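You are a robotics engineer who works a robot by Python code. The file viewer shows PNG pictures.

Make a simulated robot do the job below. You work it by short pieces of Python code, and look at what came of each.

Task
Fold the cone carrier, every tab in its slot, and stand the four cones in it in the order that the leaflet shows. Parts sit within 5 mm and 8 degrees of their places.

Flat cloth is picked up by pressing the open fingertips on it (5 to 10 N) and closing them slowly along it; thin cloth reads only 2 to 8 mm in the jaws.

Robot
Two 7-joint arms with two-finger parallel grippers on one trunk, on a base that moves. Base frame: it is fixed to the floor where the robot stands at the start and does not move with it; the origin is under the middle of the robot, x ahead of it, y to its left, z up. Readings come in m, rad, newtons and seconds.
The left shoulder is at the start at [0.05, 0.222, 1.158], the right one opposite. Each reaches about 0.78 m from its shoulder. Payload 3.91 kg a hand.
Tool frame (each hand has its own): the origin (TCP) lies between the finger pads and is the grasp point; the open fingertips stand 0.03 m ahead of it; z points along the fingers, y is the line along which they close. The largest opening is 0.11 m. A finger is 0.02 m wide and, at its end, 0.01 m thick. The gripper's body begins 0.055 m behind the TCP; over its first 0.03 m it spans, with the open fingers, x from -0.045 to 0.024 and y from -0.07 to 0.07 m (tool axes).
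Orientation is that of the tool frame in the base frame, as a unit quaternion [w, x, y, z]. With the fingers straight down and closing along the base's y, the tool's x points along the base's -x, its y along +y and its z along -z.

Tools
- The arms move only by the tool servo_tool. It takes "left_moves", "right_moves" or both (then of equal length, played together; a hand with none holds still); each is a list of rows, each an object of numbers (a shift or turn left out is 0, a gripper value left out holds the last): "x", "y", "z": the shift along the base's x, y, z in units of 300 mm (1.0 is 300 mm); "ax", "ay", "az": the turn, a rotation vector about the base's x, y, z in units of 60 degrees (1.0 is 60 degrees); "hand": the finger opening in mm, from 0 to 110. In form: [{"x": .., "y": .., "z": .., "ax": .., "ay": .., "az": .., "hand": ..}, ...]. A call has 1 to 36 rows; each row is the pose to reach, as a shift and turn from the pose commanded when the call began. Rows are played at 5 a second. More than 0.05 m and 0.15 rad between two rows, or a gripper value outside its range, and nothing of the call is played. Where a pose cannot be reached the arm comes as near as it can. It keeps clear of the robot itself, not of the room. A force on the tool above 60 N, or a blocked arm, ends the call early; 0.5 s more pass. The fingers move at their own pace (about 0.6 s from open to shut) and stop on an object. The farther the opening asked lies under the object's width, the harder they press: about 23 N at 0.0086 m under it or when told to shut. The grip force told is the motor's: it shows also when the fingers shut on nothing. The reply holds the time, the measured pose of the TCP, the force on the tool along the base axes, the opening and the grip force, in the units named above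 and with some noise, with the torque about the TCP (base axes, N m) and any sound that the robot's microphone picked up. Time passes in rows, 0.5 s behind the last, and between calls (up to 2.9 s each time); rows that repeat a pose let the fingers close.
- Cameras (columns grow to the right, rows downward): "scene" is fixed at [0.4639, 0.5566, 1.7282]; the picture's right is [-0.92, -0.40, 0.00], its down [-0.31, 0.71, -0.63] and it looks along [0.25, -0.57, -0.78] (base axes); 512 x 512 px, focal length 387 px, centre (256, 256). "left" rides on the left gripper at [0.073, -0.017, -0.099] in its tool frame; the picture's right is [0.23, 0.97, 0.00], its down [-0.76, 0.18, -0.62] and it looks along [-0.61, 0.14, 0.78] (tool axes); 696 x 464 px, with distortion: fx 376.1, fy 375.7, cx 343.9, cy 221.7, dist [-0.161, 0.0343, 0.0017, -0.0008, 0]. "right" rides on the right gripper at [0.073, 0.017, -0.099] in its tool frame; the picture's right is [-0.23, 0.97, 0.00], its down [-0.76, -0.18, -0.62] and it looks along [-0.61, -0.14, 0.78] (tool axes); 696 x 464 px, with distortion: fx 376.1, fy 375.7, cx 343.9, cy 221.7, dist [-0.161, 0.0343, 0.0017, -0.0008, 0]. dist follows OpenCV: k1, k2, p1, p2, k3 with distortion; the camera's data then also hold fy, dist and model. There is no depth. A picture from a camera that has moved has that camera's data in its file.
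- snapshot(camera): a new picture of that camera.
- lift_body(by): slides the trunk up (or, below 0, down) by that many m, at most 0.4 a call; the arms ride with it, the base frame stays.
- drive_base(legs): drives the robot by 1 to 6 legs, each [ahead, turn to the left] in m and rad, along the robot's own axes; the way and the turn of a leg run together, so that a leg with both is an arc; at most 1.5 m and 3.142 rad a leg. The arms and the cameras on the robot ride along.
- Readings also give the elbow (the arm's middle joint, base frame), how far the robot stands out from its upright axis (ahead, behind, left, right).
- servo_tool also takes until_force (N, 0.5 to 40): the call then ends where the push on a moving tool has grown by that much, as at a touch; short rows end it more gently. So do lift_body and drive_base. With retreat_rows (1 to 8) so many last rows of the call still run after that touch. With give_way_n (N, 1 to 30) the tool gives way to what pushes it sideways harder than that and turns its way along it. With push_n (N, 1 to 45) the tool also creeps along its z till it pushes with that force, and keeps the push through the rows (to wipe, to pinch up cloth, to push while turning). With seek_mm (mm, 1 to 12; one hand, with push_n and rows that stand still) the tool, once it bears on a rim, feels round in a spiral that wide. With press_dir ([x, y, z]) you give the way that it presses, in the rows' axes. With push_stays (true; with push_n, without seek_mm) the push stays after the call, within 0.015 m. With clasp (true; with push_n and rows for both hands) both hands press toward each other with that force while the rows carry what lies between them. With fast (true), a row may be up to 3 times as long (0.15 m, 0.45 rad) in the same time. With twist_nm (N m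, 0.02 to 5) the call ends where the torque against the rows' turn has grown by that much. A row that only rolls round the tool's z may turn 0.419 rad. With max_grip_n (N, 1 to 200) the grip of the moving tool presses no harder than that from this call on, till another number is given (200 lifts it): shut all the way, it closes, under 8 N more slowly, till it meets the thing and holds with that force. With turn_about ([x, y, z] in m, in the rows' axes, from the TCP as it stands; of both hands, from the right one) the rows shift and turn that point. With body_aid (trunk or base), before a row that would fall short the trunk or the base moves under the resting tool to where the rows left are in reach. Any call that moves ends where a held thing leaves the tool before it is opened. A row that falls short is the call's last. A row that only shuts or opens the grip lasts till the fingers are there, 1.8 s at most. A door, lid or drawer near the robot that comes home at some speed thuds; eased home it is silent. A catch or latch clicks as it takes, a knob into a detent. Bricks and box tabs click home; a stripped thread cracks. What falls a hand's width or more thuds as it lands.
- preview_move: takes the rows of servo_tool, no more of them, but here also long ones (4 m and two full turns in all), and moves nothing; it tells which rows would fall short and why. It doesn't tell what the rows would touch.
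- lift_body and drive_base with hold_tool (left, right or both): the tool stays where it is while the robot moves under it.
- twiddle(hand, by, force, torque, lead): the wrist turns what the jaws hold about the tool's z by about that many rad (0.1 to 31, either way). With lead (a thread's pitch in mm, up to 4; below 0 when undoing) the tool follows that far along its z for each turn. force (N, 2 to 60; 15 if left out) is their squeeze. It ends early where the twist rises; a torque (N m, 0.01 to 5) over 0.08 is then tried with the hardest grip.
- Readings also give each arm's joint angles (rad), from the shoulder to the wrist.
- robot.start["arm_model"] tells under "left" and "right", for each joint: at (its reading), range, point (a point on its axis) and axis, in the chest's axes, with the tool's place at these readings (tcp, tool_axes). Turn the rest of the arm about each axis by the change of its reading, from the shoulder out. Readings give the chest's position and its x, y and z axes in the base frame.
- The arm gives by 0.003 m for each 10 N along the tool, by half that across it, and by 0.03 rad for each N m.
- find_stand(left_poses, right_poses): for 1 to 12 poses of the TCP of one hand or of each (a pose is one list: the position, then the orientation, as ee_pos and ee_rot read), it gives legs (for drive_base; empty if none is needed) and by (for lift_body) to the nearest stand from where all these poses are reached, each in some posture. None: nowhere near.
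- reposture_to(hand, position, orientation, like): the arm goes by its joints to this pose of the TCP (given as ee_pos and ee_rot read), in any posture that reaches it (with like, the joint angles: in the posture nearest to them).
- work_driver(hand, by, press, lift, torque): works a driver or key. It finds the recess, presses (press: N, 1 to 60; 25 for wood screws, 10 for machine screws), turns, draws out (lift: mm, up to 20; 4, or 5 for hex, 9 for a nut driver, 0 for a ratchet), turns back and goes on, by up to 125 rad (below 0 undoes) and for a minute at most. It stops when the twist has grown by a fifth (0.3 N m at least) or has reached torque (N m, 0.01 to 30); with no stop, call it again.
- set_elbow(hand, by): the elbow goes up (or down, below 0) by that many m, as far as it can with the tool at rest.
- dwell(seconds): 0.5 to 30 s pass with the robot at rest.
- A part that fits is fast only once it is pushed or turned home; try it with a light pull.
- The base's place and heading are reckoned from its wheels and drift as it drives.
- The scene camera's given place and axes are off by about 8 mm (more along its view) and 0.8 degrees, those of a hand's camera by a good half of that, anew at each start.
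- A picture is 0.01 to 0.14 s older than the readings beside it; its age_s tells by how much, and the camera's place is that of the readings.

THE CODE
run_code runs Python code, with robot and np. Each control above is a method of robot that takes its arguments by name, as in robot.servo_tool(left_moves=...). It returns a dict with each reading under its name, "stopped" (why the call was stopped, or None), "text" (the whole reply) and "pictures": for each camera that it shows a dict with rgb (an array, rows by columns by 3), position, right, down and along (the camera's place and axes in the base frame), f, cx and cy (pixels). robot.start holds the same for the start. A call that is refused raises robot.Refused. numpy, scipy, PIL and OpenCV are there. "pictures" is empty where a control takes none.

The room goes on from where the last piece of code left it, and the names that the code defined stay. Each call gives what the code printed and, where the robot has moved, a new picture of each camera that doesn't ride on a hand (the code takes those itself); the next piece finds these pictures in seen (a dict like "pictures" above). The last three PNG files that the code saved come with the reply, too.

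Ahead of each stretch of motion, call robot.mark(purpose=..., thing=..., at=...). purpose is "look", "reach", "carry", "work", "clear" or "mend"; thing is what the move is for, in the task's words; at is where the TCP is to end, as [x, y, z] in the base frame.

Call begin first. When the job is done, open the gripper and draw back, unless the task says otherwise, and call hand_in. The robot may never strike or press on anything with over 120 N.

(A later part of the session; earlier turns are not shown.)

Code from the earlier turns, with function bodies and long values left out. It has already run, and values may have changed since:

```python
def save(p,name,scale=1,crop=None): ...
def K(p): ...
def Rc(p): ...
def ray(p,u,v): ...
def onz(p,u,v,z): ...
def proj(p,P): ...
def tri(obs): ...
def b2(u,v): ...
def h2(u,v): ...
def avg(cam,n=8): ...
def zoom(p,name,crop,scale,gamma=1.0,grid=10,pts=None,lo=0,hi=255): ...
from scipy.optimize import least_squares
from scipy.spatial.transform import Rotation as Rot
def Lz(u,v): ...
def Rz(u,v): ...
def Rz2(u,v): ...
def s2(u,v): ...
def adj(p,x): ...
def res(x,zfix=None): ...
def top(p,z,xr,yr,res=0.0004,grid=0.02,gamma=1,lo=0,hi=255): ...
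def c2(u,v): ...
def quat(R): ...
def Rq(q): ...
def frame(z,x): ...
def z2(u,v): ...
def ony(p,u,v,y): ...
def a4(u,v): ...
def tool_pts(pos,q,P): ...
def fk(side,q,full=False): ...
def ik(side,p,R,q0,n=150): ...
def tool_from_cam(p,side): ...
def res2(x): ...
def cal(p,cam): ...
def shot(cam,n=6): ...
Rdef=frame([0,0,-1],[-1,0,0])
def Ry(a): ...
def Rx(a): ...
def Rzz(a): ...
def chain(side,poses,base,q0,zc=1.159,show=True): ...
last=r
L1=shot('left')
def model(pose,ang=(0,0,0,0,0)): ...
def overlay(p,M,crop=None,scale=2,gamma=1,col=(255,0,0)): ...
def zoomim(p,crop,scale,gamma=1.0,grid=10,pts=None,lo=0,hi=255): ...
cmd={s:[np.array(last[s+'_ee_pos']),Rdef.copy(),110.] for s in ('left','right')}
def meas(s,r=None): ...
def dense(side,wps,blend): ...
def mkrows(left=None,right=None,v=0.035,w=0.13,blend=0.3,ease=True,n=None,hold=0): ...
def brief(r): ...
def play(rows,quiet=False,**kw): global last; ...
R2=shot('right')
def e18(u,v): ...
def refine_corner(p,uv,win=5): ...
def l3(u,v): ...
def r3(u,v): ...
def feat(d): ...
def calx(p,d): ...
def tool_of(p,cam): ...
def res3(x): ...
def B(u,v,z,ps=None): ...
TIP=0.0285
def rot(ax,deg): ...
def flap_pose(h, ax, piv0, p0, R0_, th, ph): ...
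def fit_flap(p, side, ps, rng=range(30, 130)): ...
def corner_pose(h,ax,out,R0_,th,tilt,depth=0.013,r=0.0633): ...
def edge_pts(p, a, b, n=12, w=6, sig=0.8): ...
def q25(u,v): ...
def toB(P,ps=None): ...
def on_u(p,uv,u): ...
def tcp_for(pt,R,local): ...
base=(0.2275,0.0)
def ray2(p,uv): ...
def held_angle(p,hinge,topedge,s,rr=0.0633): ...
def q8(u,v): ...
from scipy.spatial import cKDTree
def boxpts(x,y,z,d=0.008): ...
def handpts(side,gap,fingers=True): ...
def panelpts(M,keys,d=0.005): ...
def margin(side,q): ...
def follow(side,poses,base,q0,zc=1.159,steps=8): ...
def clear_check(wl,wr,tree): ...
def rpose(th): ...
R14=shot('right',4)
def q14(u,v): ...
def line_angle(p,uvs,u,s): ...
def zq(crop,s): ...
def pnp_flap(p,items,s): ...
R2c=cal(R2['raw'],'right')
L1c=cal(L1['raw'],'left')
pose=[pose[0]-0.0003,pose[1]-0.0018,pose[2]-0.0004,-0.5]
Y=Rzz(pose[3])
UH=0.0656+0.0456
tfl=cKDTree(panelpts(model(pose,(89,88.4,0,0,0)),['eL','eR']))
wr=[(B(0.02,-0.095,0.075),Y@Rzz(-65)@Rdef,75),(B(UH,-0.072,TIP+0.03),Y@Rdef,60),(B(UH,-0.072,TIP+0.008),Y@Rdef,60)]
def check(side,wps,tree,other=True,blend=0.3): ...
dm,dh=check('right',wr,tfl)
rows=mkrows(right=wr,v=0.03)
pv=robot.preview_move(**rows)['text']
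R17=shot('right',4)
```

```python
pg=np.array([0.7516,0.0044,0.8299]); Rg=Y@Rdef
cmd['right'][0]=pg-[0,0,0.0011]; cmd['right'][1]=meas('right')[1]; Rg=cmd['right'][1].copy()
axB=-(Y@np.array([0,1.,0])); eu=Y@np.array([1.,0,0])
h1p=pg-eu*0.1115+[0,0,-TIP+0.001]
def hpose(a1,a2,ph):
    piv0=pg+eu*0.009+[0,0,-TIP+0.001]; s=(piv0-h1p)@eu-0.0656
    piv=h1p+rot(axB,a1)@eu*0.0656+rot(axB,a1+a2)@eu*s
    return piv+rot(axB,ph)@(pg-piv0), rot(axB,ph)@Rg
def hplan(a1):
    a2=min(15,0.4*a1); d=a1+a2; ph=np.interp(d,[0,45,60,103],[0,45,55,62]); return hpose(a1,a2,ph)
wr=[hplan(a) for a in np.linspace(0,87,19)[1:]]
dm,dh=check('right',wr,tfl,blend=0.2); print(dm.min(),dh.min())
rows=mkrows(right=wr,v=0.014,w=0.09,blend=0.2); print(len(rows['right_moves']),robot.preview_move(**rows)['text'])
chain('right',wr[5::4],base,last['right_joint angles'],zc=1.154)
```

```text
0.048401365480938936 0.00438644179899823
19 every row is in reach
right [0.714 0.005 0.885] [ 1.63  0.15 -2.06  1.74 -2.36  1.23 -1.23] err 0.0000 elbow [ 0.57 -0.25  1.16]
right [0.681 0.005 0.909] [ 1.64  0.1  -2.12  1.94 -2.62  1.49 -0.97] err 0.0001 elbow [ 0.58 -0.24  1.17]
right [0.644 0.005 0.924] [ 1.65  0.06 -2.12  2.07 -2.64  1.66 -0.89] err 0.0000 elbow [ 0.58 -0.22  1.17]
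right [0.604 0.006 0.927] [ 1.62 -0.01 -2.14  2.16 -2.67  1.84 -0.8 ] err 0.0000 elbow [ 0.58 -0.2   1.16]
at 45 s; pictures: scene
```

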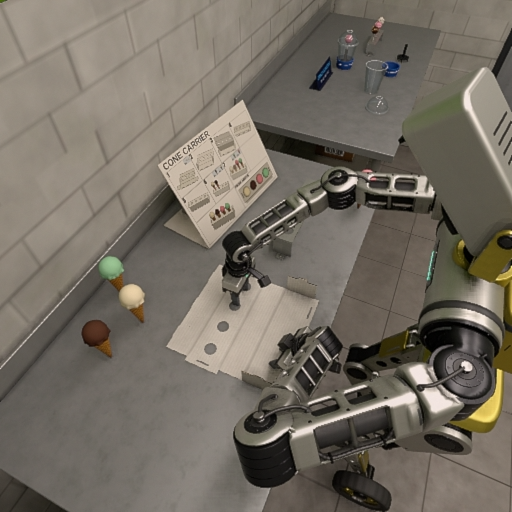

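```python
pl,Rl=meas('left'); VL=handpts('left',38)@Rl.T+pl; TL=cKDTree(VL)
for a in (50,60,70,80,87):
  for ph in (45,52,58,62):
    p,R=hpose(a,15,ph); H=handpts('right',45); W=H@R.T+p; d,i=TL.query(W); j=np.argmin(d)
    print(a,ph,'%.3f'%d[j],'right part',H[j].round(3),'left part',handpts('left',38)[i[j]].round(3))
L18=shot('left',2); save(L18,'a.png',1.5); save(zoomim(seen['scene'],(200,200,380,420),5),'b.png')
```

```text
50 45 0.023 right part [ 0.084  0.042 -0.085] left part [-0.045 -0.07  -0.07 ]
50 52 0.023 right part [ 0.076  0.042 -0.085] left part [-0.045 -0.07  -0.055]
50 58 0.022 right part [ 0.062  0.042 -0.085] left part [-0.045 -0.07  -0.055]
50 62 0.021 right part [ 0.04   0.045 -0.114] left part [-0.045 -0.07  -0.078]
60 45 0.026 right part [ 0.069  0.042 -0.085] left part [-0.045 -0.07  -0.085]
60 52 0.025 right part [ 0.062  0.042 -0.085] left part [-0.045 -0.07  -0.078]
60 58 0.022 right part [ 0.04   0.045 -0.092] left part [-0.045 -0.07  -0.085]
60 62 0.017 right part [ 0.024  0.07  -0.085] left part [-0.045 -0.062 -0.085]
70 45 0.034 right part [ 0.091  0.042 -0.085] left part [-0.014 -0.07  -0.085]
70 52 0.027 right part [ 0.024  0.07  -0.07 ] left part [-0.045 -0.062 -0.085]
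70 58 0.017 right part [ 0.024  0.07  -0.07 ] left part [-0.045 -0.062 -0.085]
70 62 0.010 right part [ 0.024  0.07  -0.078] left part [-0.045 -0.062 -0.085]
80 45 0.023 right part [ 0.024  0.07  -0.085] left part [-0.048 -0.048 -0.135]
80 52 0.018 right part [ 0.024  0.07  -0.055] left part [-0.045 -0.062 -0.085]
80 58 0.009 right part [ 0.024  0.07  -0.055] left part [-0.045 -0.062 -0.085]
80 62 0.005 right part [ 0.024  0.07  -0.055] left part [-0.045 -0.07  -0.085]
87 45 0.022 right part [ 0.016  0.07  -0.078] left part [-0.048 -0.048 -0.135]
87 52 0.019 right part [ 0.024  0.07  -0.055] left part [-0.045 -0.07  -0.085]
87 58 0.012 right part [ 0.024  0.07  -0.055] left part [-0.037 -0.07  -0.085]
87 62 0.007 right part [ 0.024  0.07  -0.055] left part [-0.037 -0.07  -0.085]
at 45 s; pictures: a.png, b.png
```

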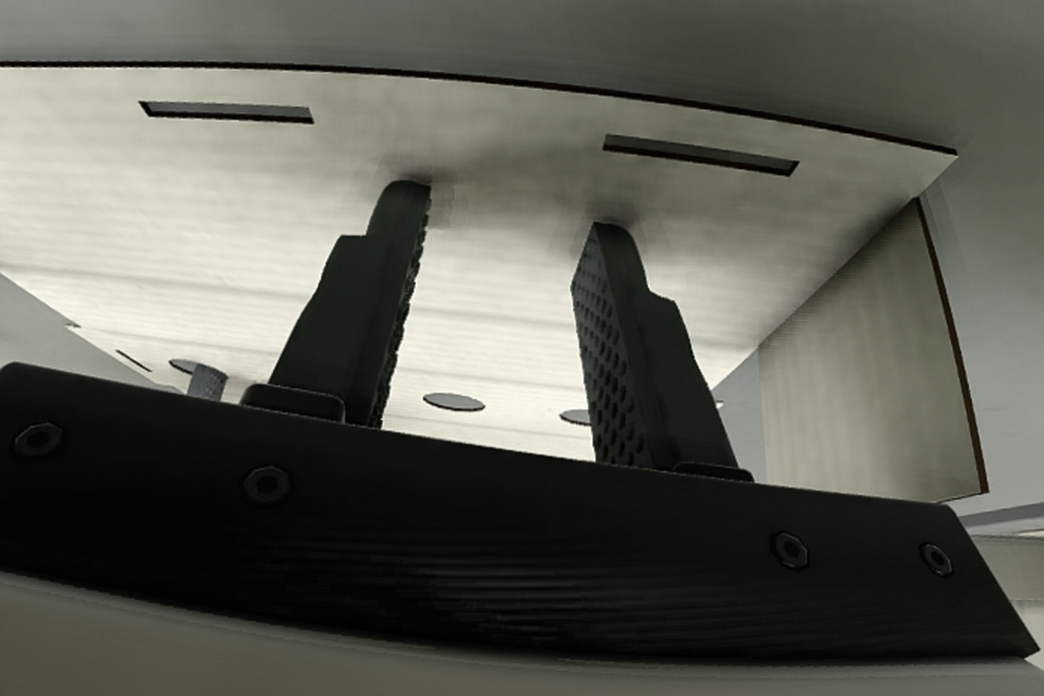

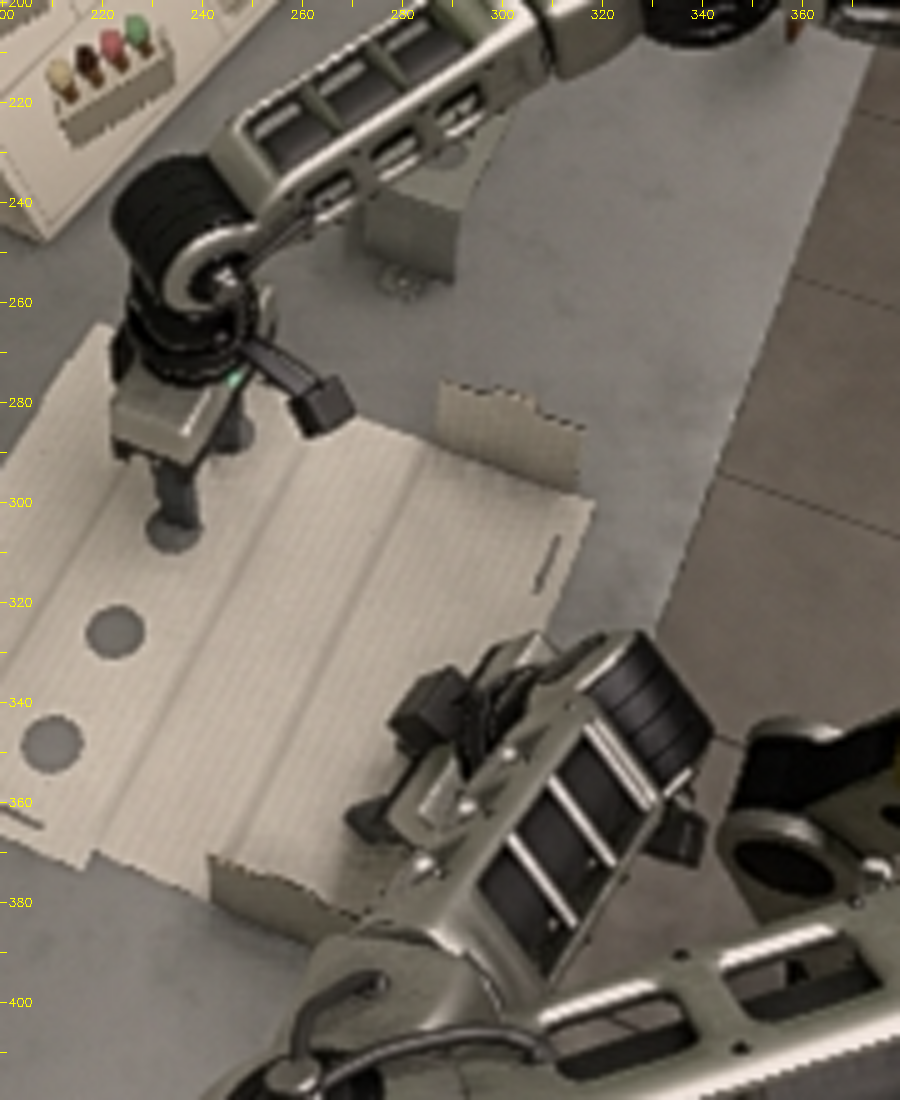

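```python
def hplan(a1):
    a2=min(14,0.4*a1); d=a1+a2; ph=np.interp(d,[0,40,58,101],[0,40,50,52]); return hpose(a1,a2,ph)
robot.mark(purpose='work',thing='back wall of the cone carrier (fold up)',at=list(map(float,hplan(86)[0])))
wr=[hplan(a) for a in np.linspace(0,40,9)[1:]]
play(mkrows(right=wr,v=0.014,w=0.1,blend=0.2,hold=2))
R19=shot('right',3); save(overlay(R19,model(pose,(89,88.4,40,14,0)),None,1.8),'a.png')
L19=shot('left',3); save(overlay(L19,model(pose,(89,88.4,40,14,0)),None,1.8),'b.png')
```

```text
stopped: None
t: 47.8
left_ee_pos: [0.5701, 0.1411, 0.8333]
left_ee_rot: [0.246, 0.088, 0.965, -0.024]
left_contact_force: [-0.4, 3.2, 13.6]
left_mean force: [-0.65, 2.2, 14.25]
left_still pressing with: 14
left_moment: [0.07, -0.05, 0.02]
left_finger_gap: 0.0379
left_gripper_force: 4.0
left_joint angles: [1.518, 0.75, -2.215, 2.346, -2.656, 1.176, -1.372]
right_ee_pos: [0.6965, 0.0034, 0.8991]
right_ee_rot: [0.407, 0.003, 0.914, 0.0]
right_contact_force: [0.6, -2.1, -1.9]
right_mean force: [1.04, -2.24, -1.96]
right_moment: [-0.12, -0.06, 0.02]
right_finger_gap: 0.0447
right_gripper_force: 9.0
right_joint angles: [1.637, 0.145, -2.079, 1.864, -2.505, 1.354, -1.094]
right joints allow a turn about the tool's z of: [4.538, -2.443]
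chest position: [0.2277, 0.0002, 1.1538]
left meas-cmd mm [-0.1 -0.7  0. ] deg [-0.1 -0.2  0.4]
right meas-cmd mm [ 0.3 -1.5 -1.7] deg [ 0.2 -0.2  0.2]
at 48 s; pictures: scene, a.png, b.png
```

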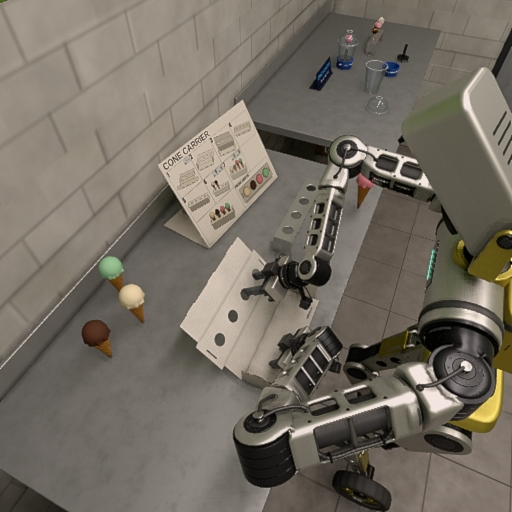

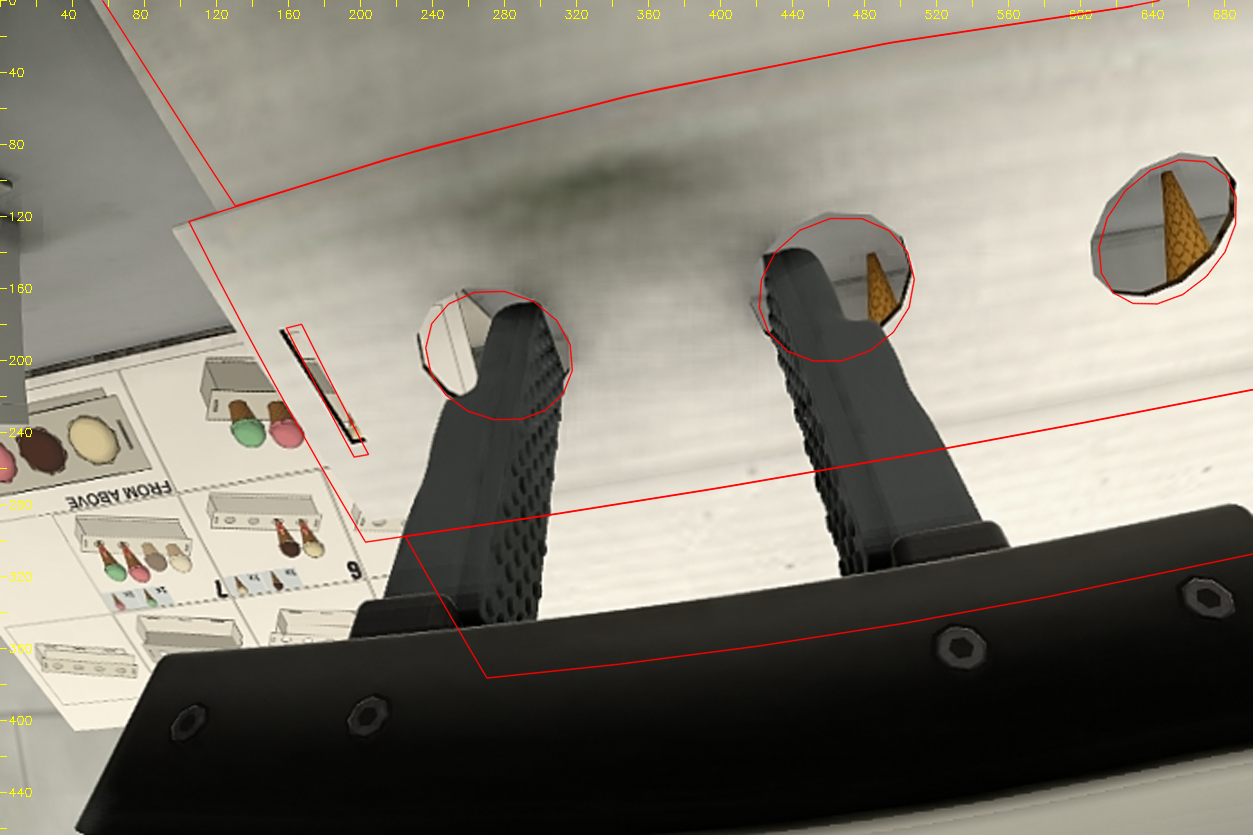

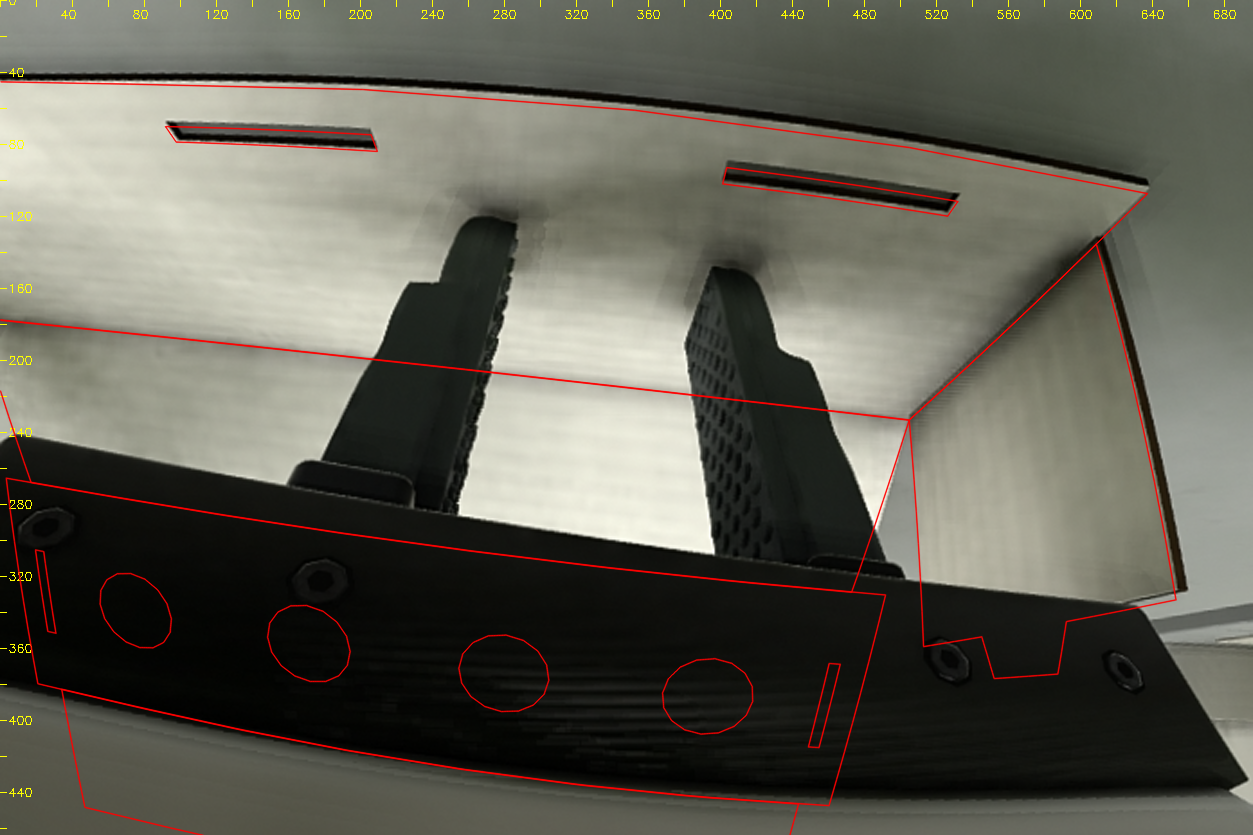

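```python
cmd['right'][0]=cmd['right'][0]+[0,0.0008,0]
wr=[hplan(a) for a in np.linspace(40,85,10)[1:]]
play(mkrows(right=wr,v=0.014,w=0.1,blend=0.2,hold=1))
R20=shot('right',3); save(overlay(R20,model(pose,(89,88.4,85,14,0)),None,1.8),'a.png')
L20=shot('left',3); save(overlay(L20,model(pose,(89,88.4,85,14,0)),None,1.8),'b.png')
```

```text
stopped: stopped in row 6 (right hand): the held thing left the tool; the commanded pose is now the measured one
t: 49.3
left_ee_pos: [0.5701, 0.1411, 0.8333]
left_ee_rot: [0.246, 0.089, 0.965, -0.025]
left_contact_force: [0.2, 1.9, 13.9]
left_still pressing with: 14
left_moment: [0.08, -0.09, 0.07]
left_finger_gap: 0.0378
left_gripper_force: 3.6
left_joint angles: [1.517, 0.75, -2.215, 2.346, -2.658, 1.176, -1.37]
right_ee_pos: [0.6629, 0.0045, 0.9203]
right_ee_rot: [0.427, 0.002, 0.904, -0.001]
right_contact_force: [0.0, 0.1, 0.6]
right_moment: [-0.01, 0.03, -0.01]
right_finger_gap: 0.0286
right_gripper_force: 0.2
right_joint angles: [1.67, 0.131, -2.061, 2.004, -2.515, 1.494, -1.016]
right joints allow a turn about the tool's z of: [4.363, -2.443]
chest position: [0.2275, 0.0003, 1.1538]
stopped in row 6 (right hand): the held thing left the tool; the commanded pose is now the measured one
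left meas-cmd mm [-0.1 -0.7  0. ] deg [-0.2 -0.2  0.3]
right meas-cmd mm [0. 0. 0.] deg [0. 0. 0.]
at 50 s; pictures: scene, a.png, b.png
```

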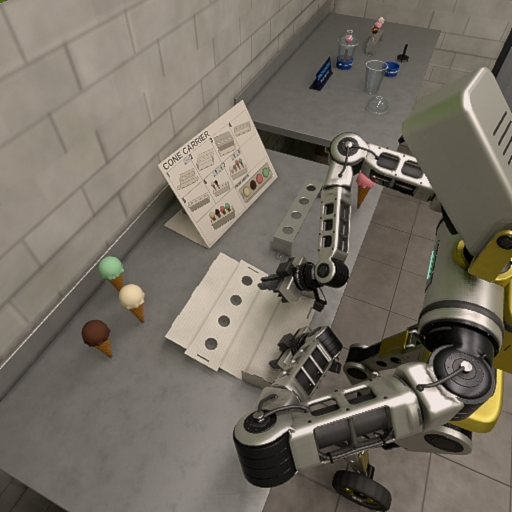

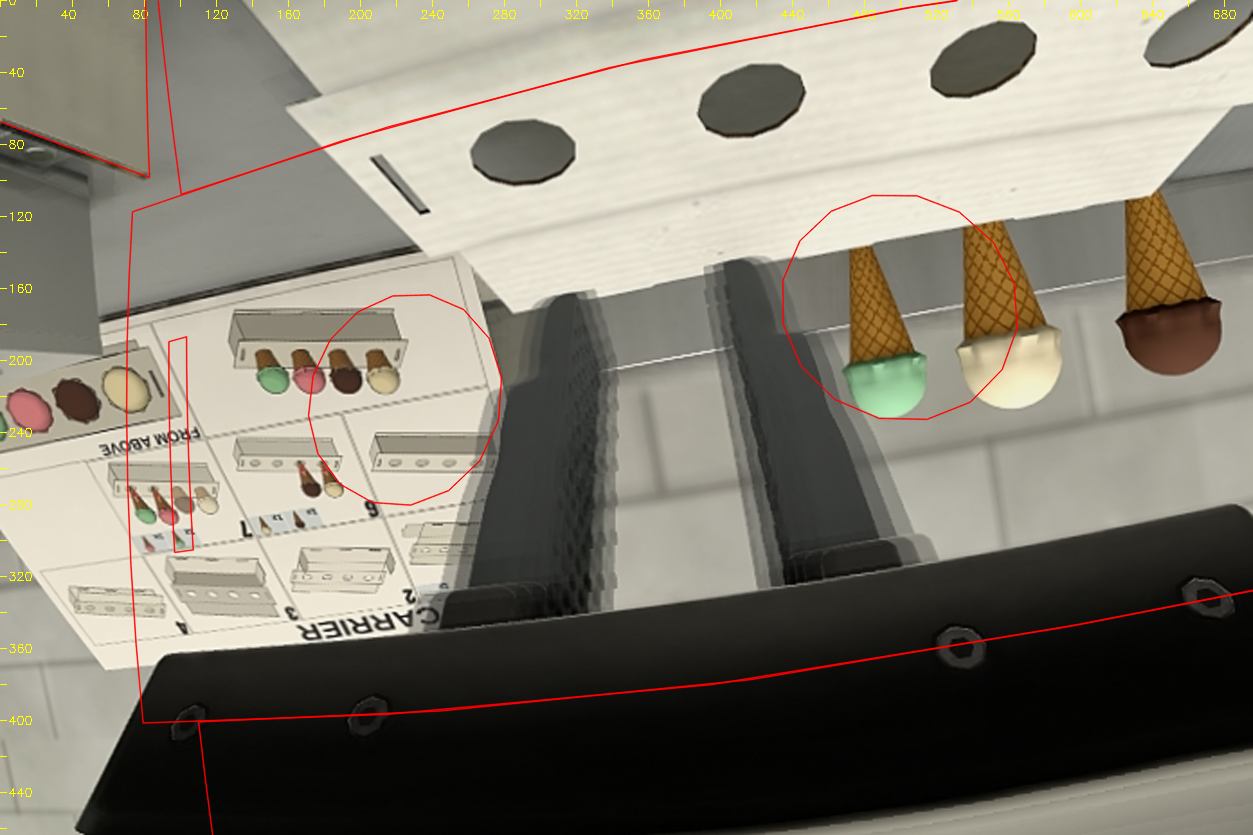

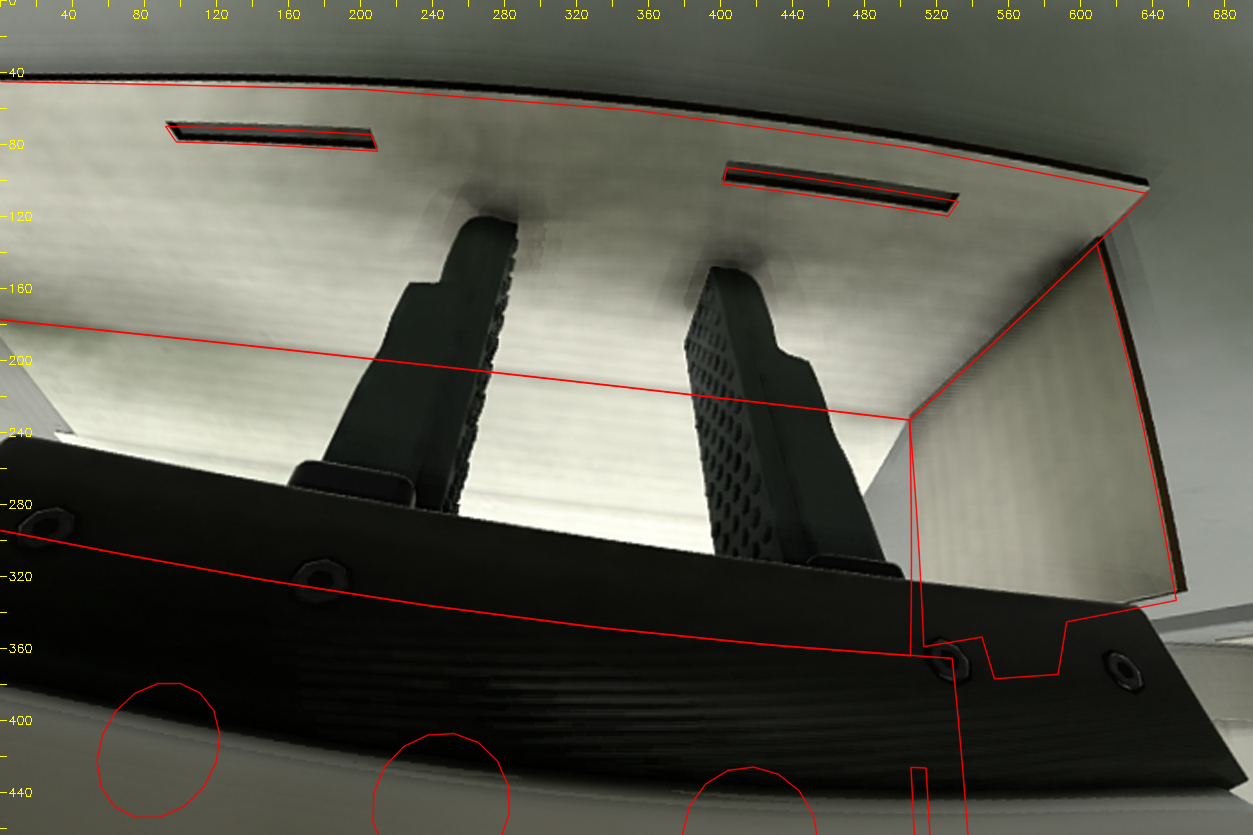

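```python
R21=shot('right',3)
def fit_ang(views,a0,free=(2,3,4),ps0=None,pw=0.002):
    # views: list of (picture,[(panel key, corner index or 'c', uv)])
    ps0=np.array(pose if ps0 is None else ps0)
    def un(x):
        a=np.array(a0,float); a[list(free)]=x[:len(free)]; return a,ps0+x[len(free):len(free)+4]
    def f(x):
        a,ps=un(x); M=model(ps,a); r=[]
        for p,items in views:
            for k,i,uv in items: r+=list(proj(p,M[k].mean(0) if i=='c' else M[k][i])[0]-uv)
        d=x[len(free):]; return np.r_[r,d[:2]/pw,d[2]/0.001,d[3]/(pw*200)]
    so=least_squares(f,np.r_[np.array(a0,float)[list(free)],0,0,0,0]); a,ps=un(so.x); return a,ps,np.sqrt(2*so.cost/len(so.fun))
E=lambda u,v: np.array(e18(u,v))
a21,ps21,rms=fit_ang([(R21,[('deck',0,E(286,105)),('deck',1,E(432,261)),('front',1,E(511,314)),('front',2,E(1168,192)),('h0','c',E(523,152)),('h1','c',E(752,100)),('h2','c',E(984,59)),('eR',1,E(149,178))])],(89,88.4,17,0,0))
print(a21,ps21,rms); save(overlay(R21,model(ps21,a21),None,1.8),'a.png')
im=zoomim(R21,(0,130,290,380),4.5,grid=0); save(im[::-1,::-1],'b.png')
```

```text
[89.     88.4    16.7677  1.3104 -2.0025] [0.6377 0.0769 0.8025 0.1993] 1.7222162961502632
at 50 s; pictures: a.png, b.png
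```

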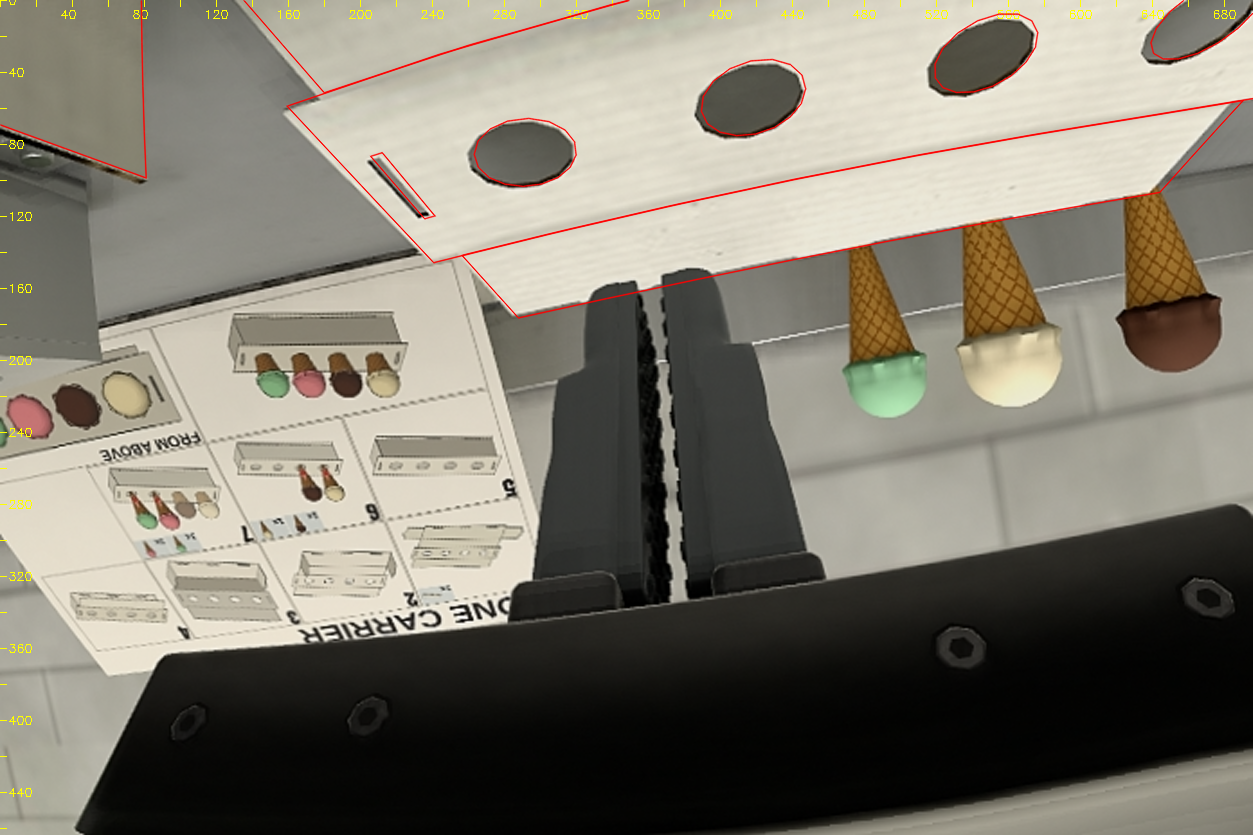

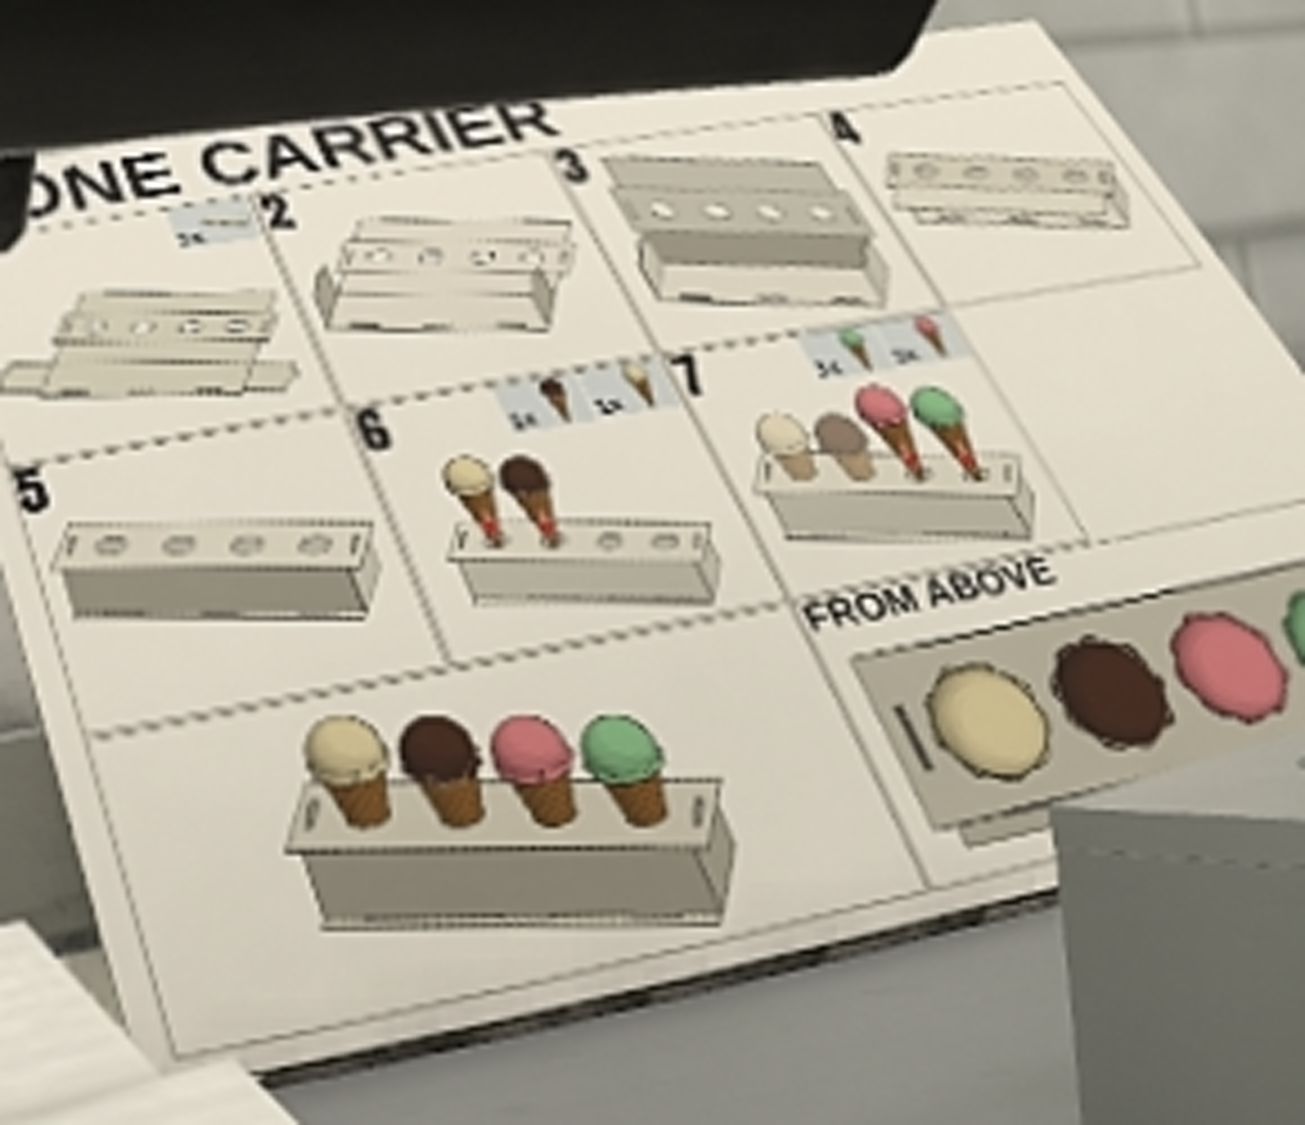

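```python
cmd['right'][2]=3.
pose=[0.6383,0.0770,0.8026,-0.3]; Y=Rzz(pose[3]); axB=-(Y@np.array([0,1.,0])); eu=Y@np.array([1.,0,0]); ev=Y@np.array([0,1.,0])
def deckpt(a1,a2,s=0.0456,v=-0.072): return B(0,v,-0.0008)+rot(axB,a1)@eu*0.0656+rot(axB,a1+a2)@eu*s
def dpose(a1,a2,ph,depth=0.017):
    R=rot(axB,ph)@Y@Rdef; return deckpt(a1,a2)+R[:,2]*(depth-TIP)+[0,-0.0005,0],R
robot.mark(purpose='mend',thing='deck of the cone carrier (grip anew through two holes)',at=list(map(float,dpose(17,0.5,27)[0])))
wr=[dpose(17,0.5,33,-0.035)+(60,),dpose(17,0.5,27,-0.008)+(60,)]
play(mkrows(right=wr,v=0.025),quiet=True)
R22=shot('right',3); save(overlay(R22,model(pose,(89,88.4,17,0.5,-1)),(120,0,620,330),2.5),'a.png')
```

```text
left meas-cmd mm [ 0.  -0.8  0. ] deg [-0.2 -0.2  0.3]
right meas-cmd mm [0.2 0.4 0.9] deg [ 0.2 -0.1 -0. ]
at 52 s; pictures: scene, a.png
```

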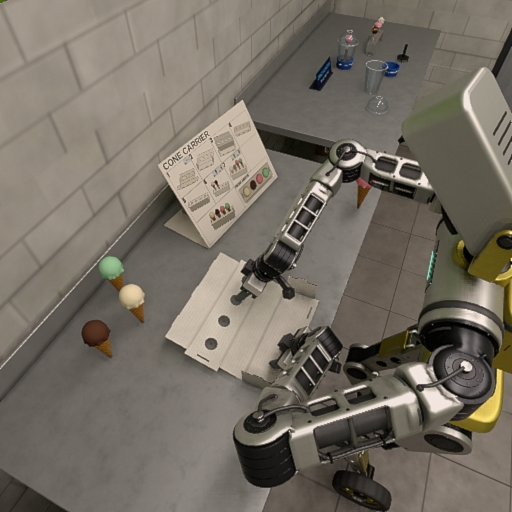

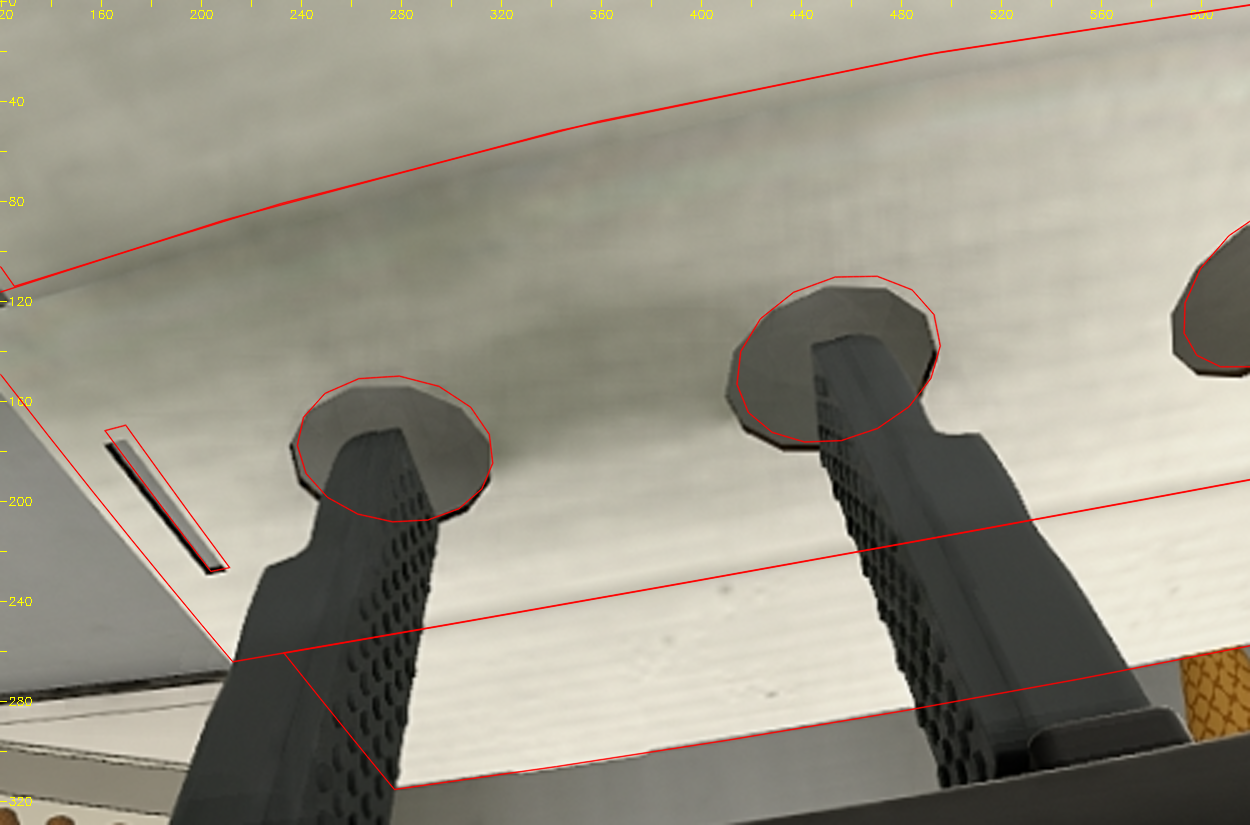

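```python
off=np.array([0.0008,-0.0005,0.0])
p,R=dpose(17,0.5,27,0.021)
play(mkrows(right=[(p+off,R)],n=3),until_force=5,quiet=True); print(last['stopped'],last['right_contact_force'])
if not last['stopped']:
    play({'right_moves':[{'hand':0}]},max_grip_n=8,quiet=True); print(last['right_finger_gap'],last['right_mean force'])
    if 0.04<last['right_finger_gap']<0.05:
        def dplan(a1):
            a2=np.interp(a1,[17,55,86],[0.5,14,14]); d=a1+a2; ph=np.interp(d,[17.5,55,100],[27,50,53]); rel=d-ph
            p,R=dpose(a1,a2,ph,0.021-0.009*(np.tan(np.radians(rel))-np.tan(np.radians(-9.5)))*0.7); return p+off,R
        robot.mark(purpose='work',thing='back wall of the cone carrier (fold up)',at=list(map(float,dplan(86)[0])))
        wr=[dplan(a) for a in np.linspace(17,86,15)[1:]]
        play(mkrows(right=wr,v=0.016,w=0.1,blend=0.2,hold=1))
R23=shot('right',3); save(overlay(R23,model(pose,(89,88.4,86,14,0)),None,1.8),'a.png')
L23=shot('left',3); save(overlay(L23,model(pose,(89,88.4,86,14,0)),None,1.8),'b.png')
```

```text
left meas-cmd mm [ 0.  -0.8  0. ] deg [-0.2 -0.2  0.3]
right meas-cmd mm [-1.8 -0.7 -1.6] deg [ 0.2 -0.1 -0. ]
None [0.3, -0.3, 0.9]
left meas-cmd mm [-0.1 -1.   0. ] deg [-0.2 -0.2  0.2]
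right meas-cmd mm [0.9 0.6 0.6] deg [ 0.2 -0.2 -0. ]
0.0454 [0.65, 0.98, 0.3]
stopped: None
t: 58.0
left_ee_pos: [0.5686, 0.1398, 0.8336]
left_ee_rot: [0.243, 0.091, 0.966, -0.026]
left_contact_force: [-2.8, 0.9, 12.3]
left_still pressing with: 14
left_moment: [0.06, 0.02, -0.15]
left_finger_gap: 0.0367
left_gripper_force: 1.6
left_joint angles: [1.524, 0.754, -2.215, 2.354, -2.646, 1.175, -1.377]
right_ee_pos: [0.6264, 0.0016, 0.9214]
right_ee_rot: [0.454, 0.009, 0.891, -0.003]
right_contact_force: [4.0, -3.4, -3.4]
right_moment: [-0.05, -0.34, -0.25]
right_finger_gap: 0.0461
right_gripper_force: 8.6
right_joint angles: [1.632, 0.089, -2.07, 2.114, -2.573, 1.667, -0.908]
right joints allow a turn about the tool's z of: [4.189, -2.269]
chest position: [0.2279, -0.0001, 1.1537]
left meas-cmd mm [-1.6 -2.   0.3] deg [-0.2  0.2  0.1]
right meas-cmd mm [ 3.2 -2.5  0. ] deg [ 0.1 -1.  -0.8]
at 58 s; pictures: scene, a.png, b.png
```

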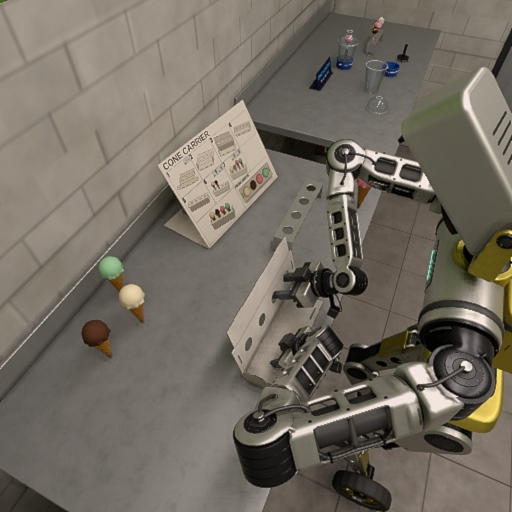

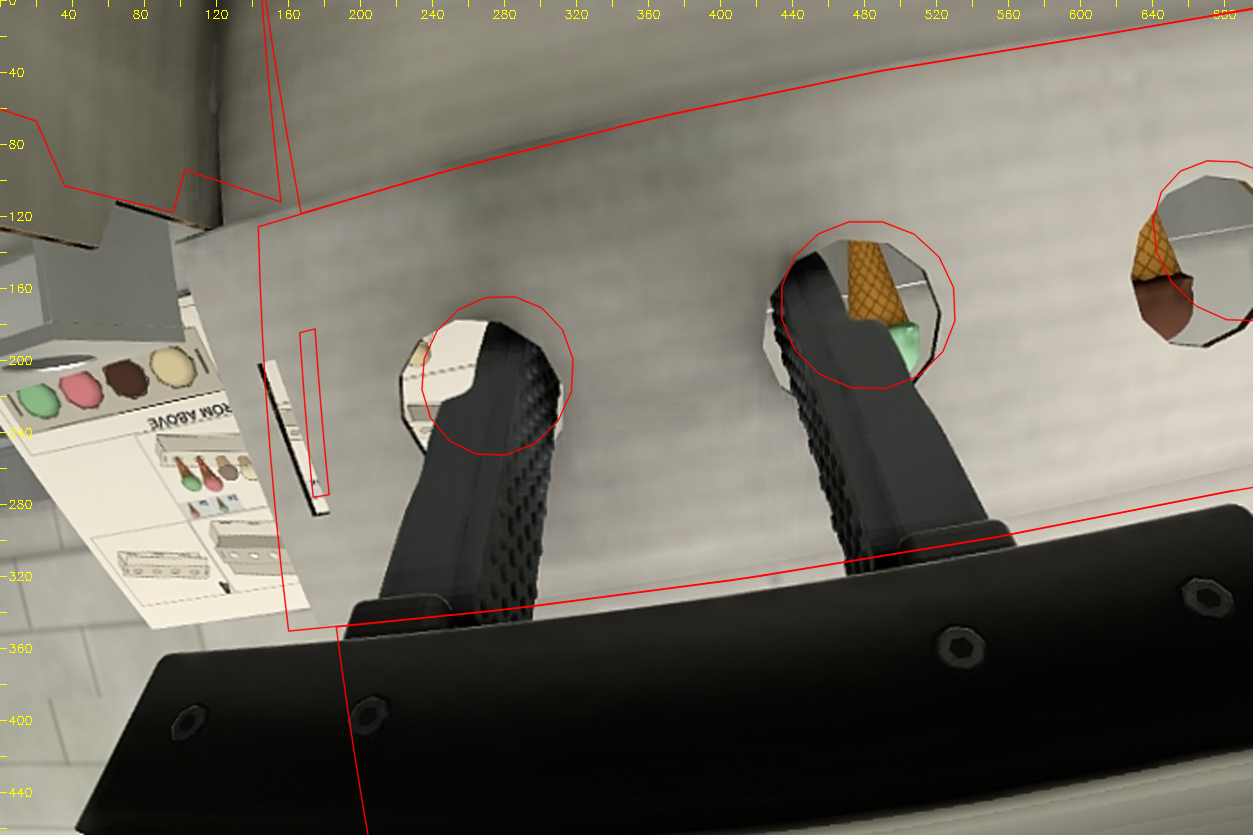

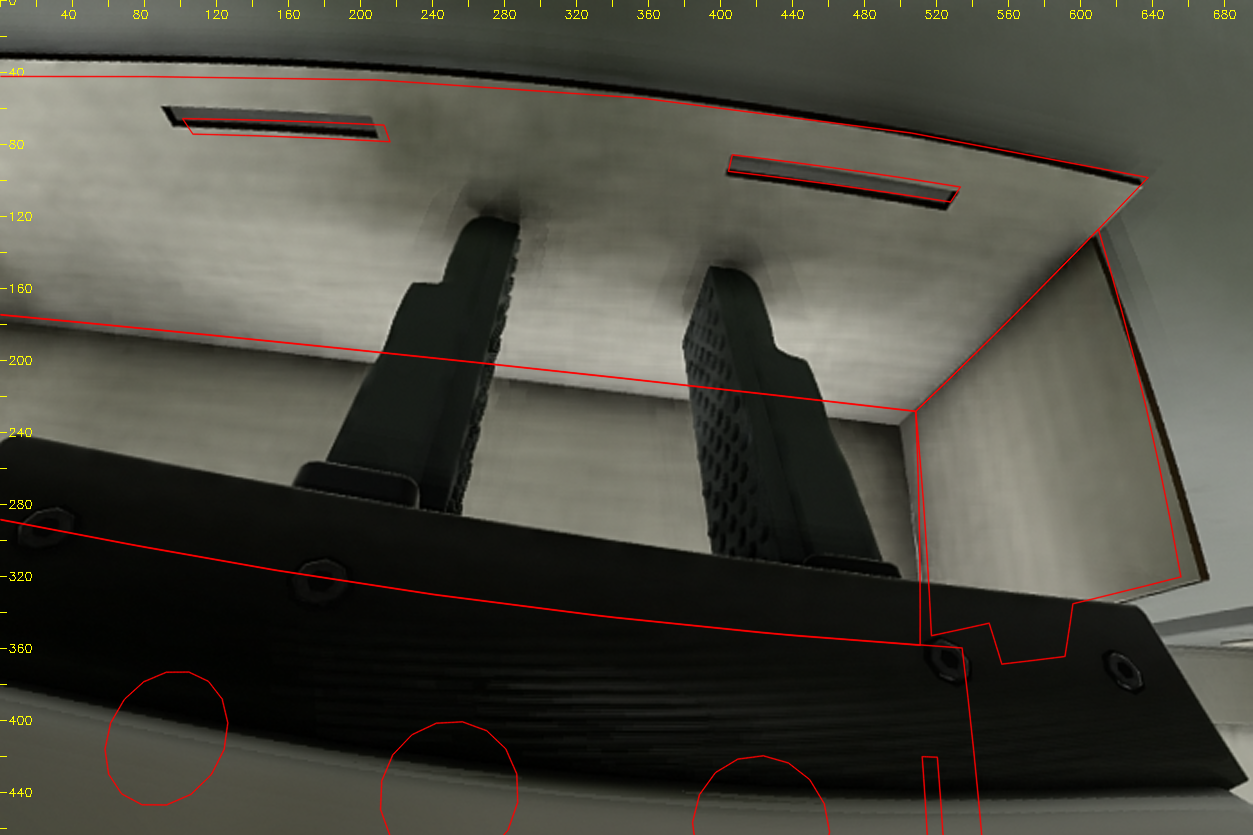

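```python
def model6(ps,a):
    M=model([0,0,0,0],a); R=Rzz(ps[3])@Rx(ps[4])@Ry(ps[5]); return {k:P@R.T+ps[:3] for k,P in M.items()}
def fit6(views,a0,free,ps0=None,pw=0.005,rw=2.0):
    ps0=np.array(list(pose)+[0,0] if ps0 is None else ps0,float); n=len(free)
    def un(x):
        a=np.array(a0,float); a[list(free)]=x[:n]; return a,ps0+x[n:n+6]
    def f(x):
        a,ps=un(x); M=model6(ps,a); r=[]
        for j,(p,items) in enumerate(views):
            e=x[n+6+3*j:n+9+3*j]; q=adj(p,np.r_[e,0,0,0]); r+=list(e/0.001)
            for k,i,uv in items: r+=list(proj(q,M[k].mean(0) if i=='c' else M[k][i])[0]-uv)
        d=x[n:n+6]; return np.r_[r,d[:2]/pw,d[2]/0.002,d[3]/(pw*300),d[4:]/rw]
    so=least_squares(f,np.r_[np.array(a0,float)[list(free)],np.zeros(6+3*len(views))]); a,ps=un(so.x); return a,ps,np.sqrt(2*so.cost/len(so.fun))
a,ps,rms=fit6([(R23,[('deck',0,E(175,242)),('deck',1,E(310,609)),('eR',1,E(222,226)),('eR',2,E(116,200)),('eR',3,E(97,246)),('ds-1','c',E(294,438))]),
 (L23,[('floor',3,E(1142,187)),('s1','c',E(272,122)),('s2','c',E(843,184)),('eL',7,E(1092,238)),('eL',6,E(1201,580)),('floor',2,E(899,426))])],(89,88.4,90,-15,0),(0,1,2,3))
print(a,ps,rms)
save(overlay(R23,model6(ps,a),None,1.8),'a.png');save(zoomim(L23,(440,180,560,340),7,gamma=0.8),'b.png');save(zoomim(R23,(0,0,200,180),6,gamma=0.8),'c.png')
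```

```text
[ 84.9567  85.3954  95.928  -22.8888   0.    ] [ 0.6365  0.0717  0.8065 -2.091  -0.0137 -1.6212] 1.3740373866115545
at 58 s; pictures: a.png, b.png, c.png
```

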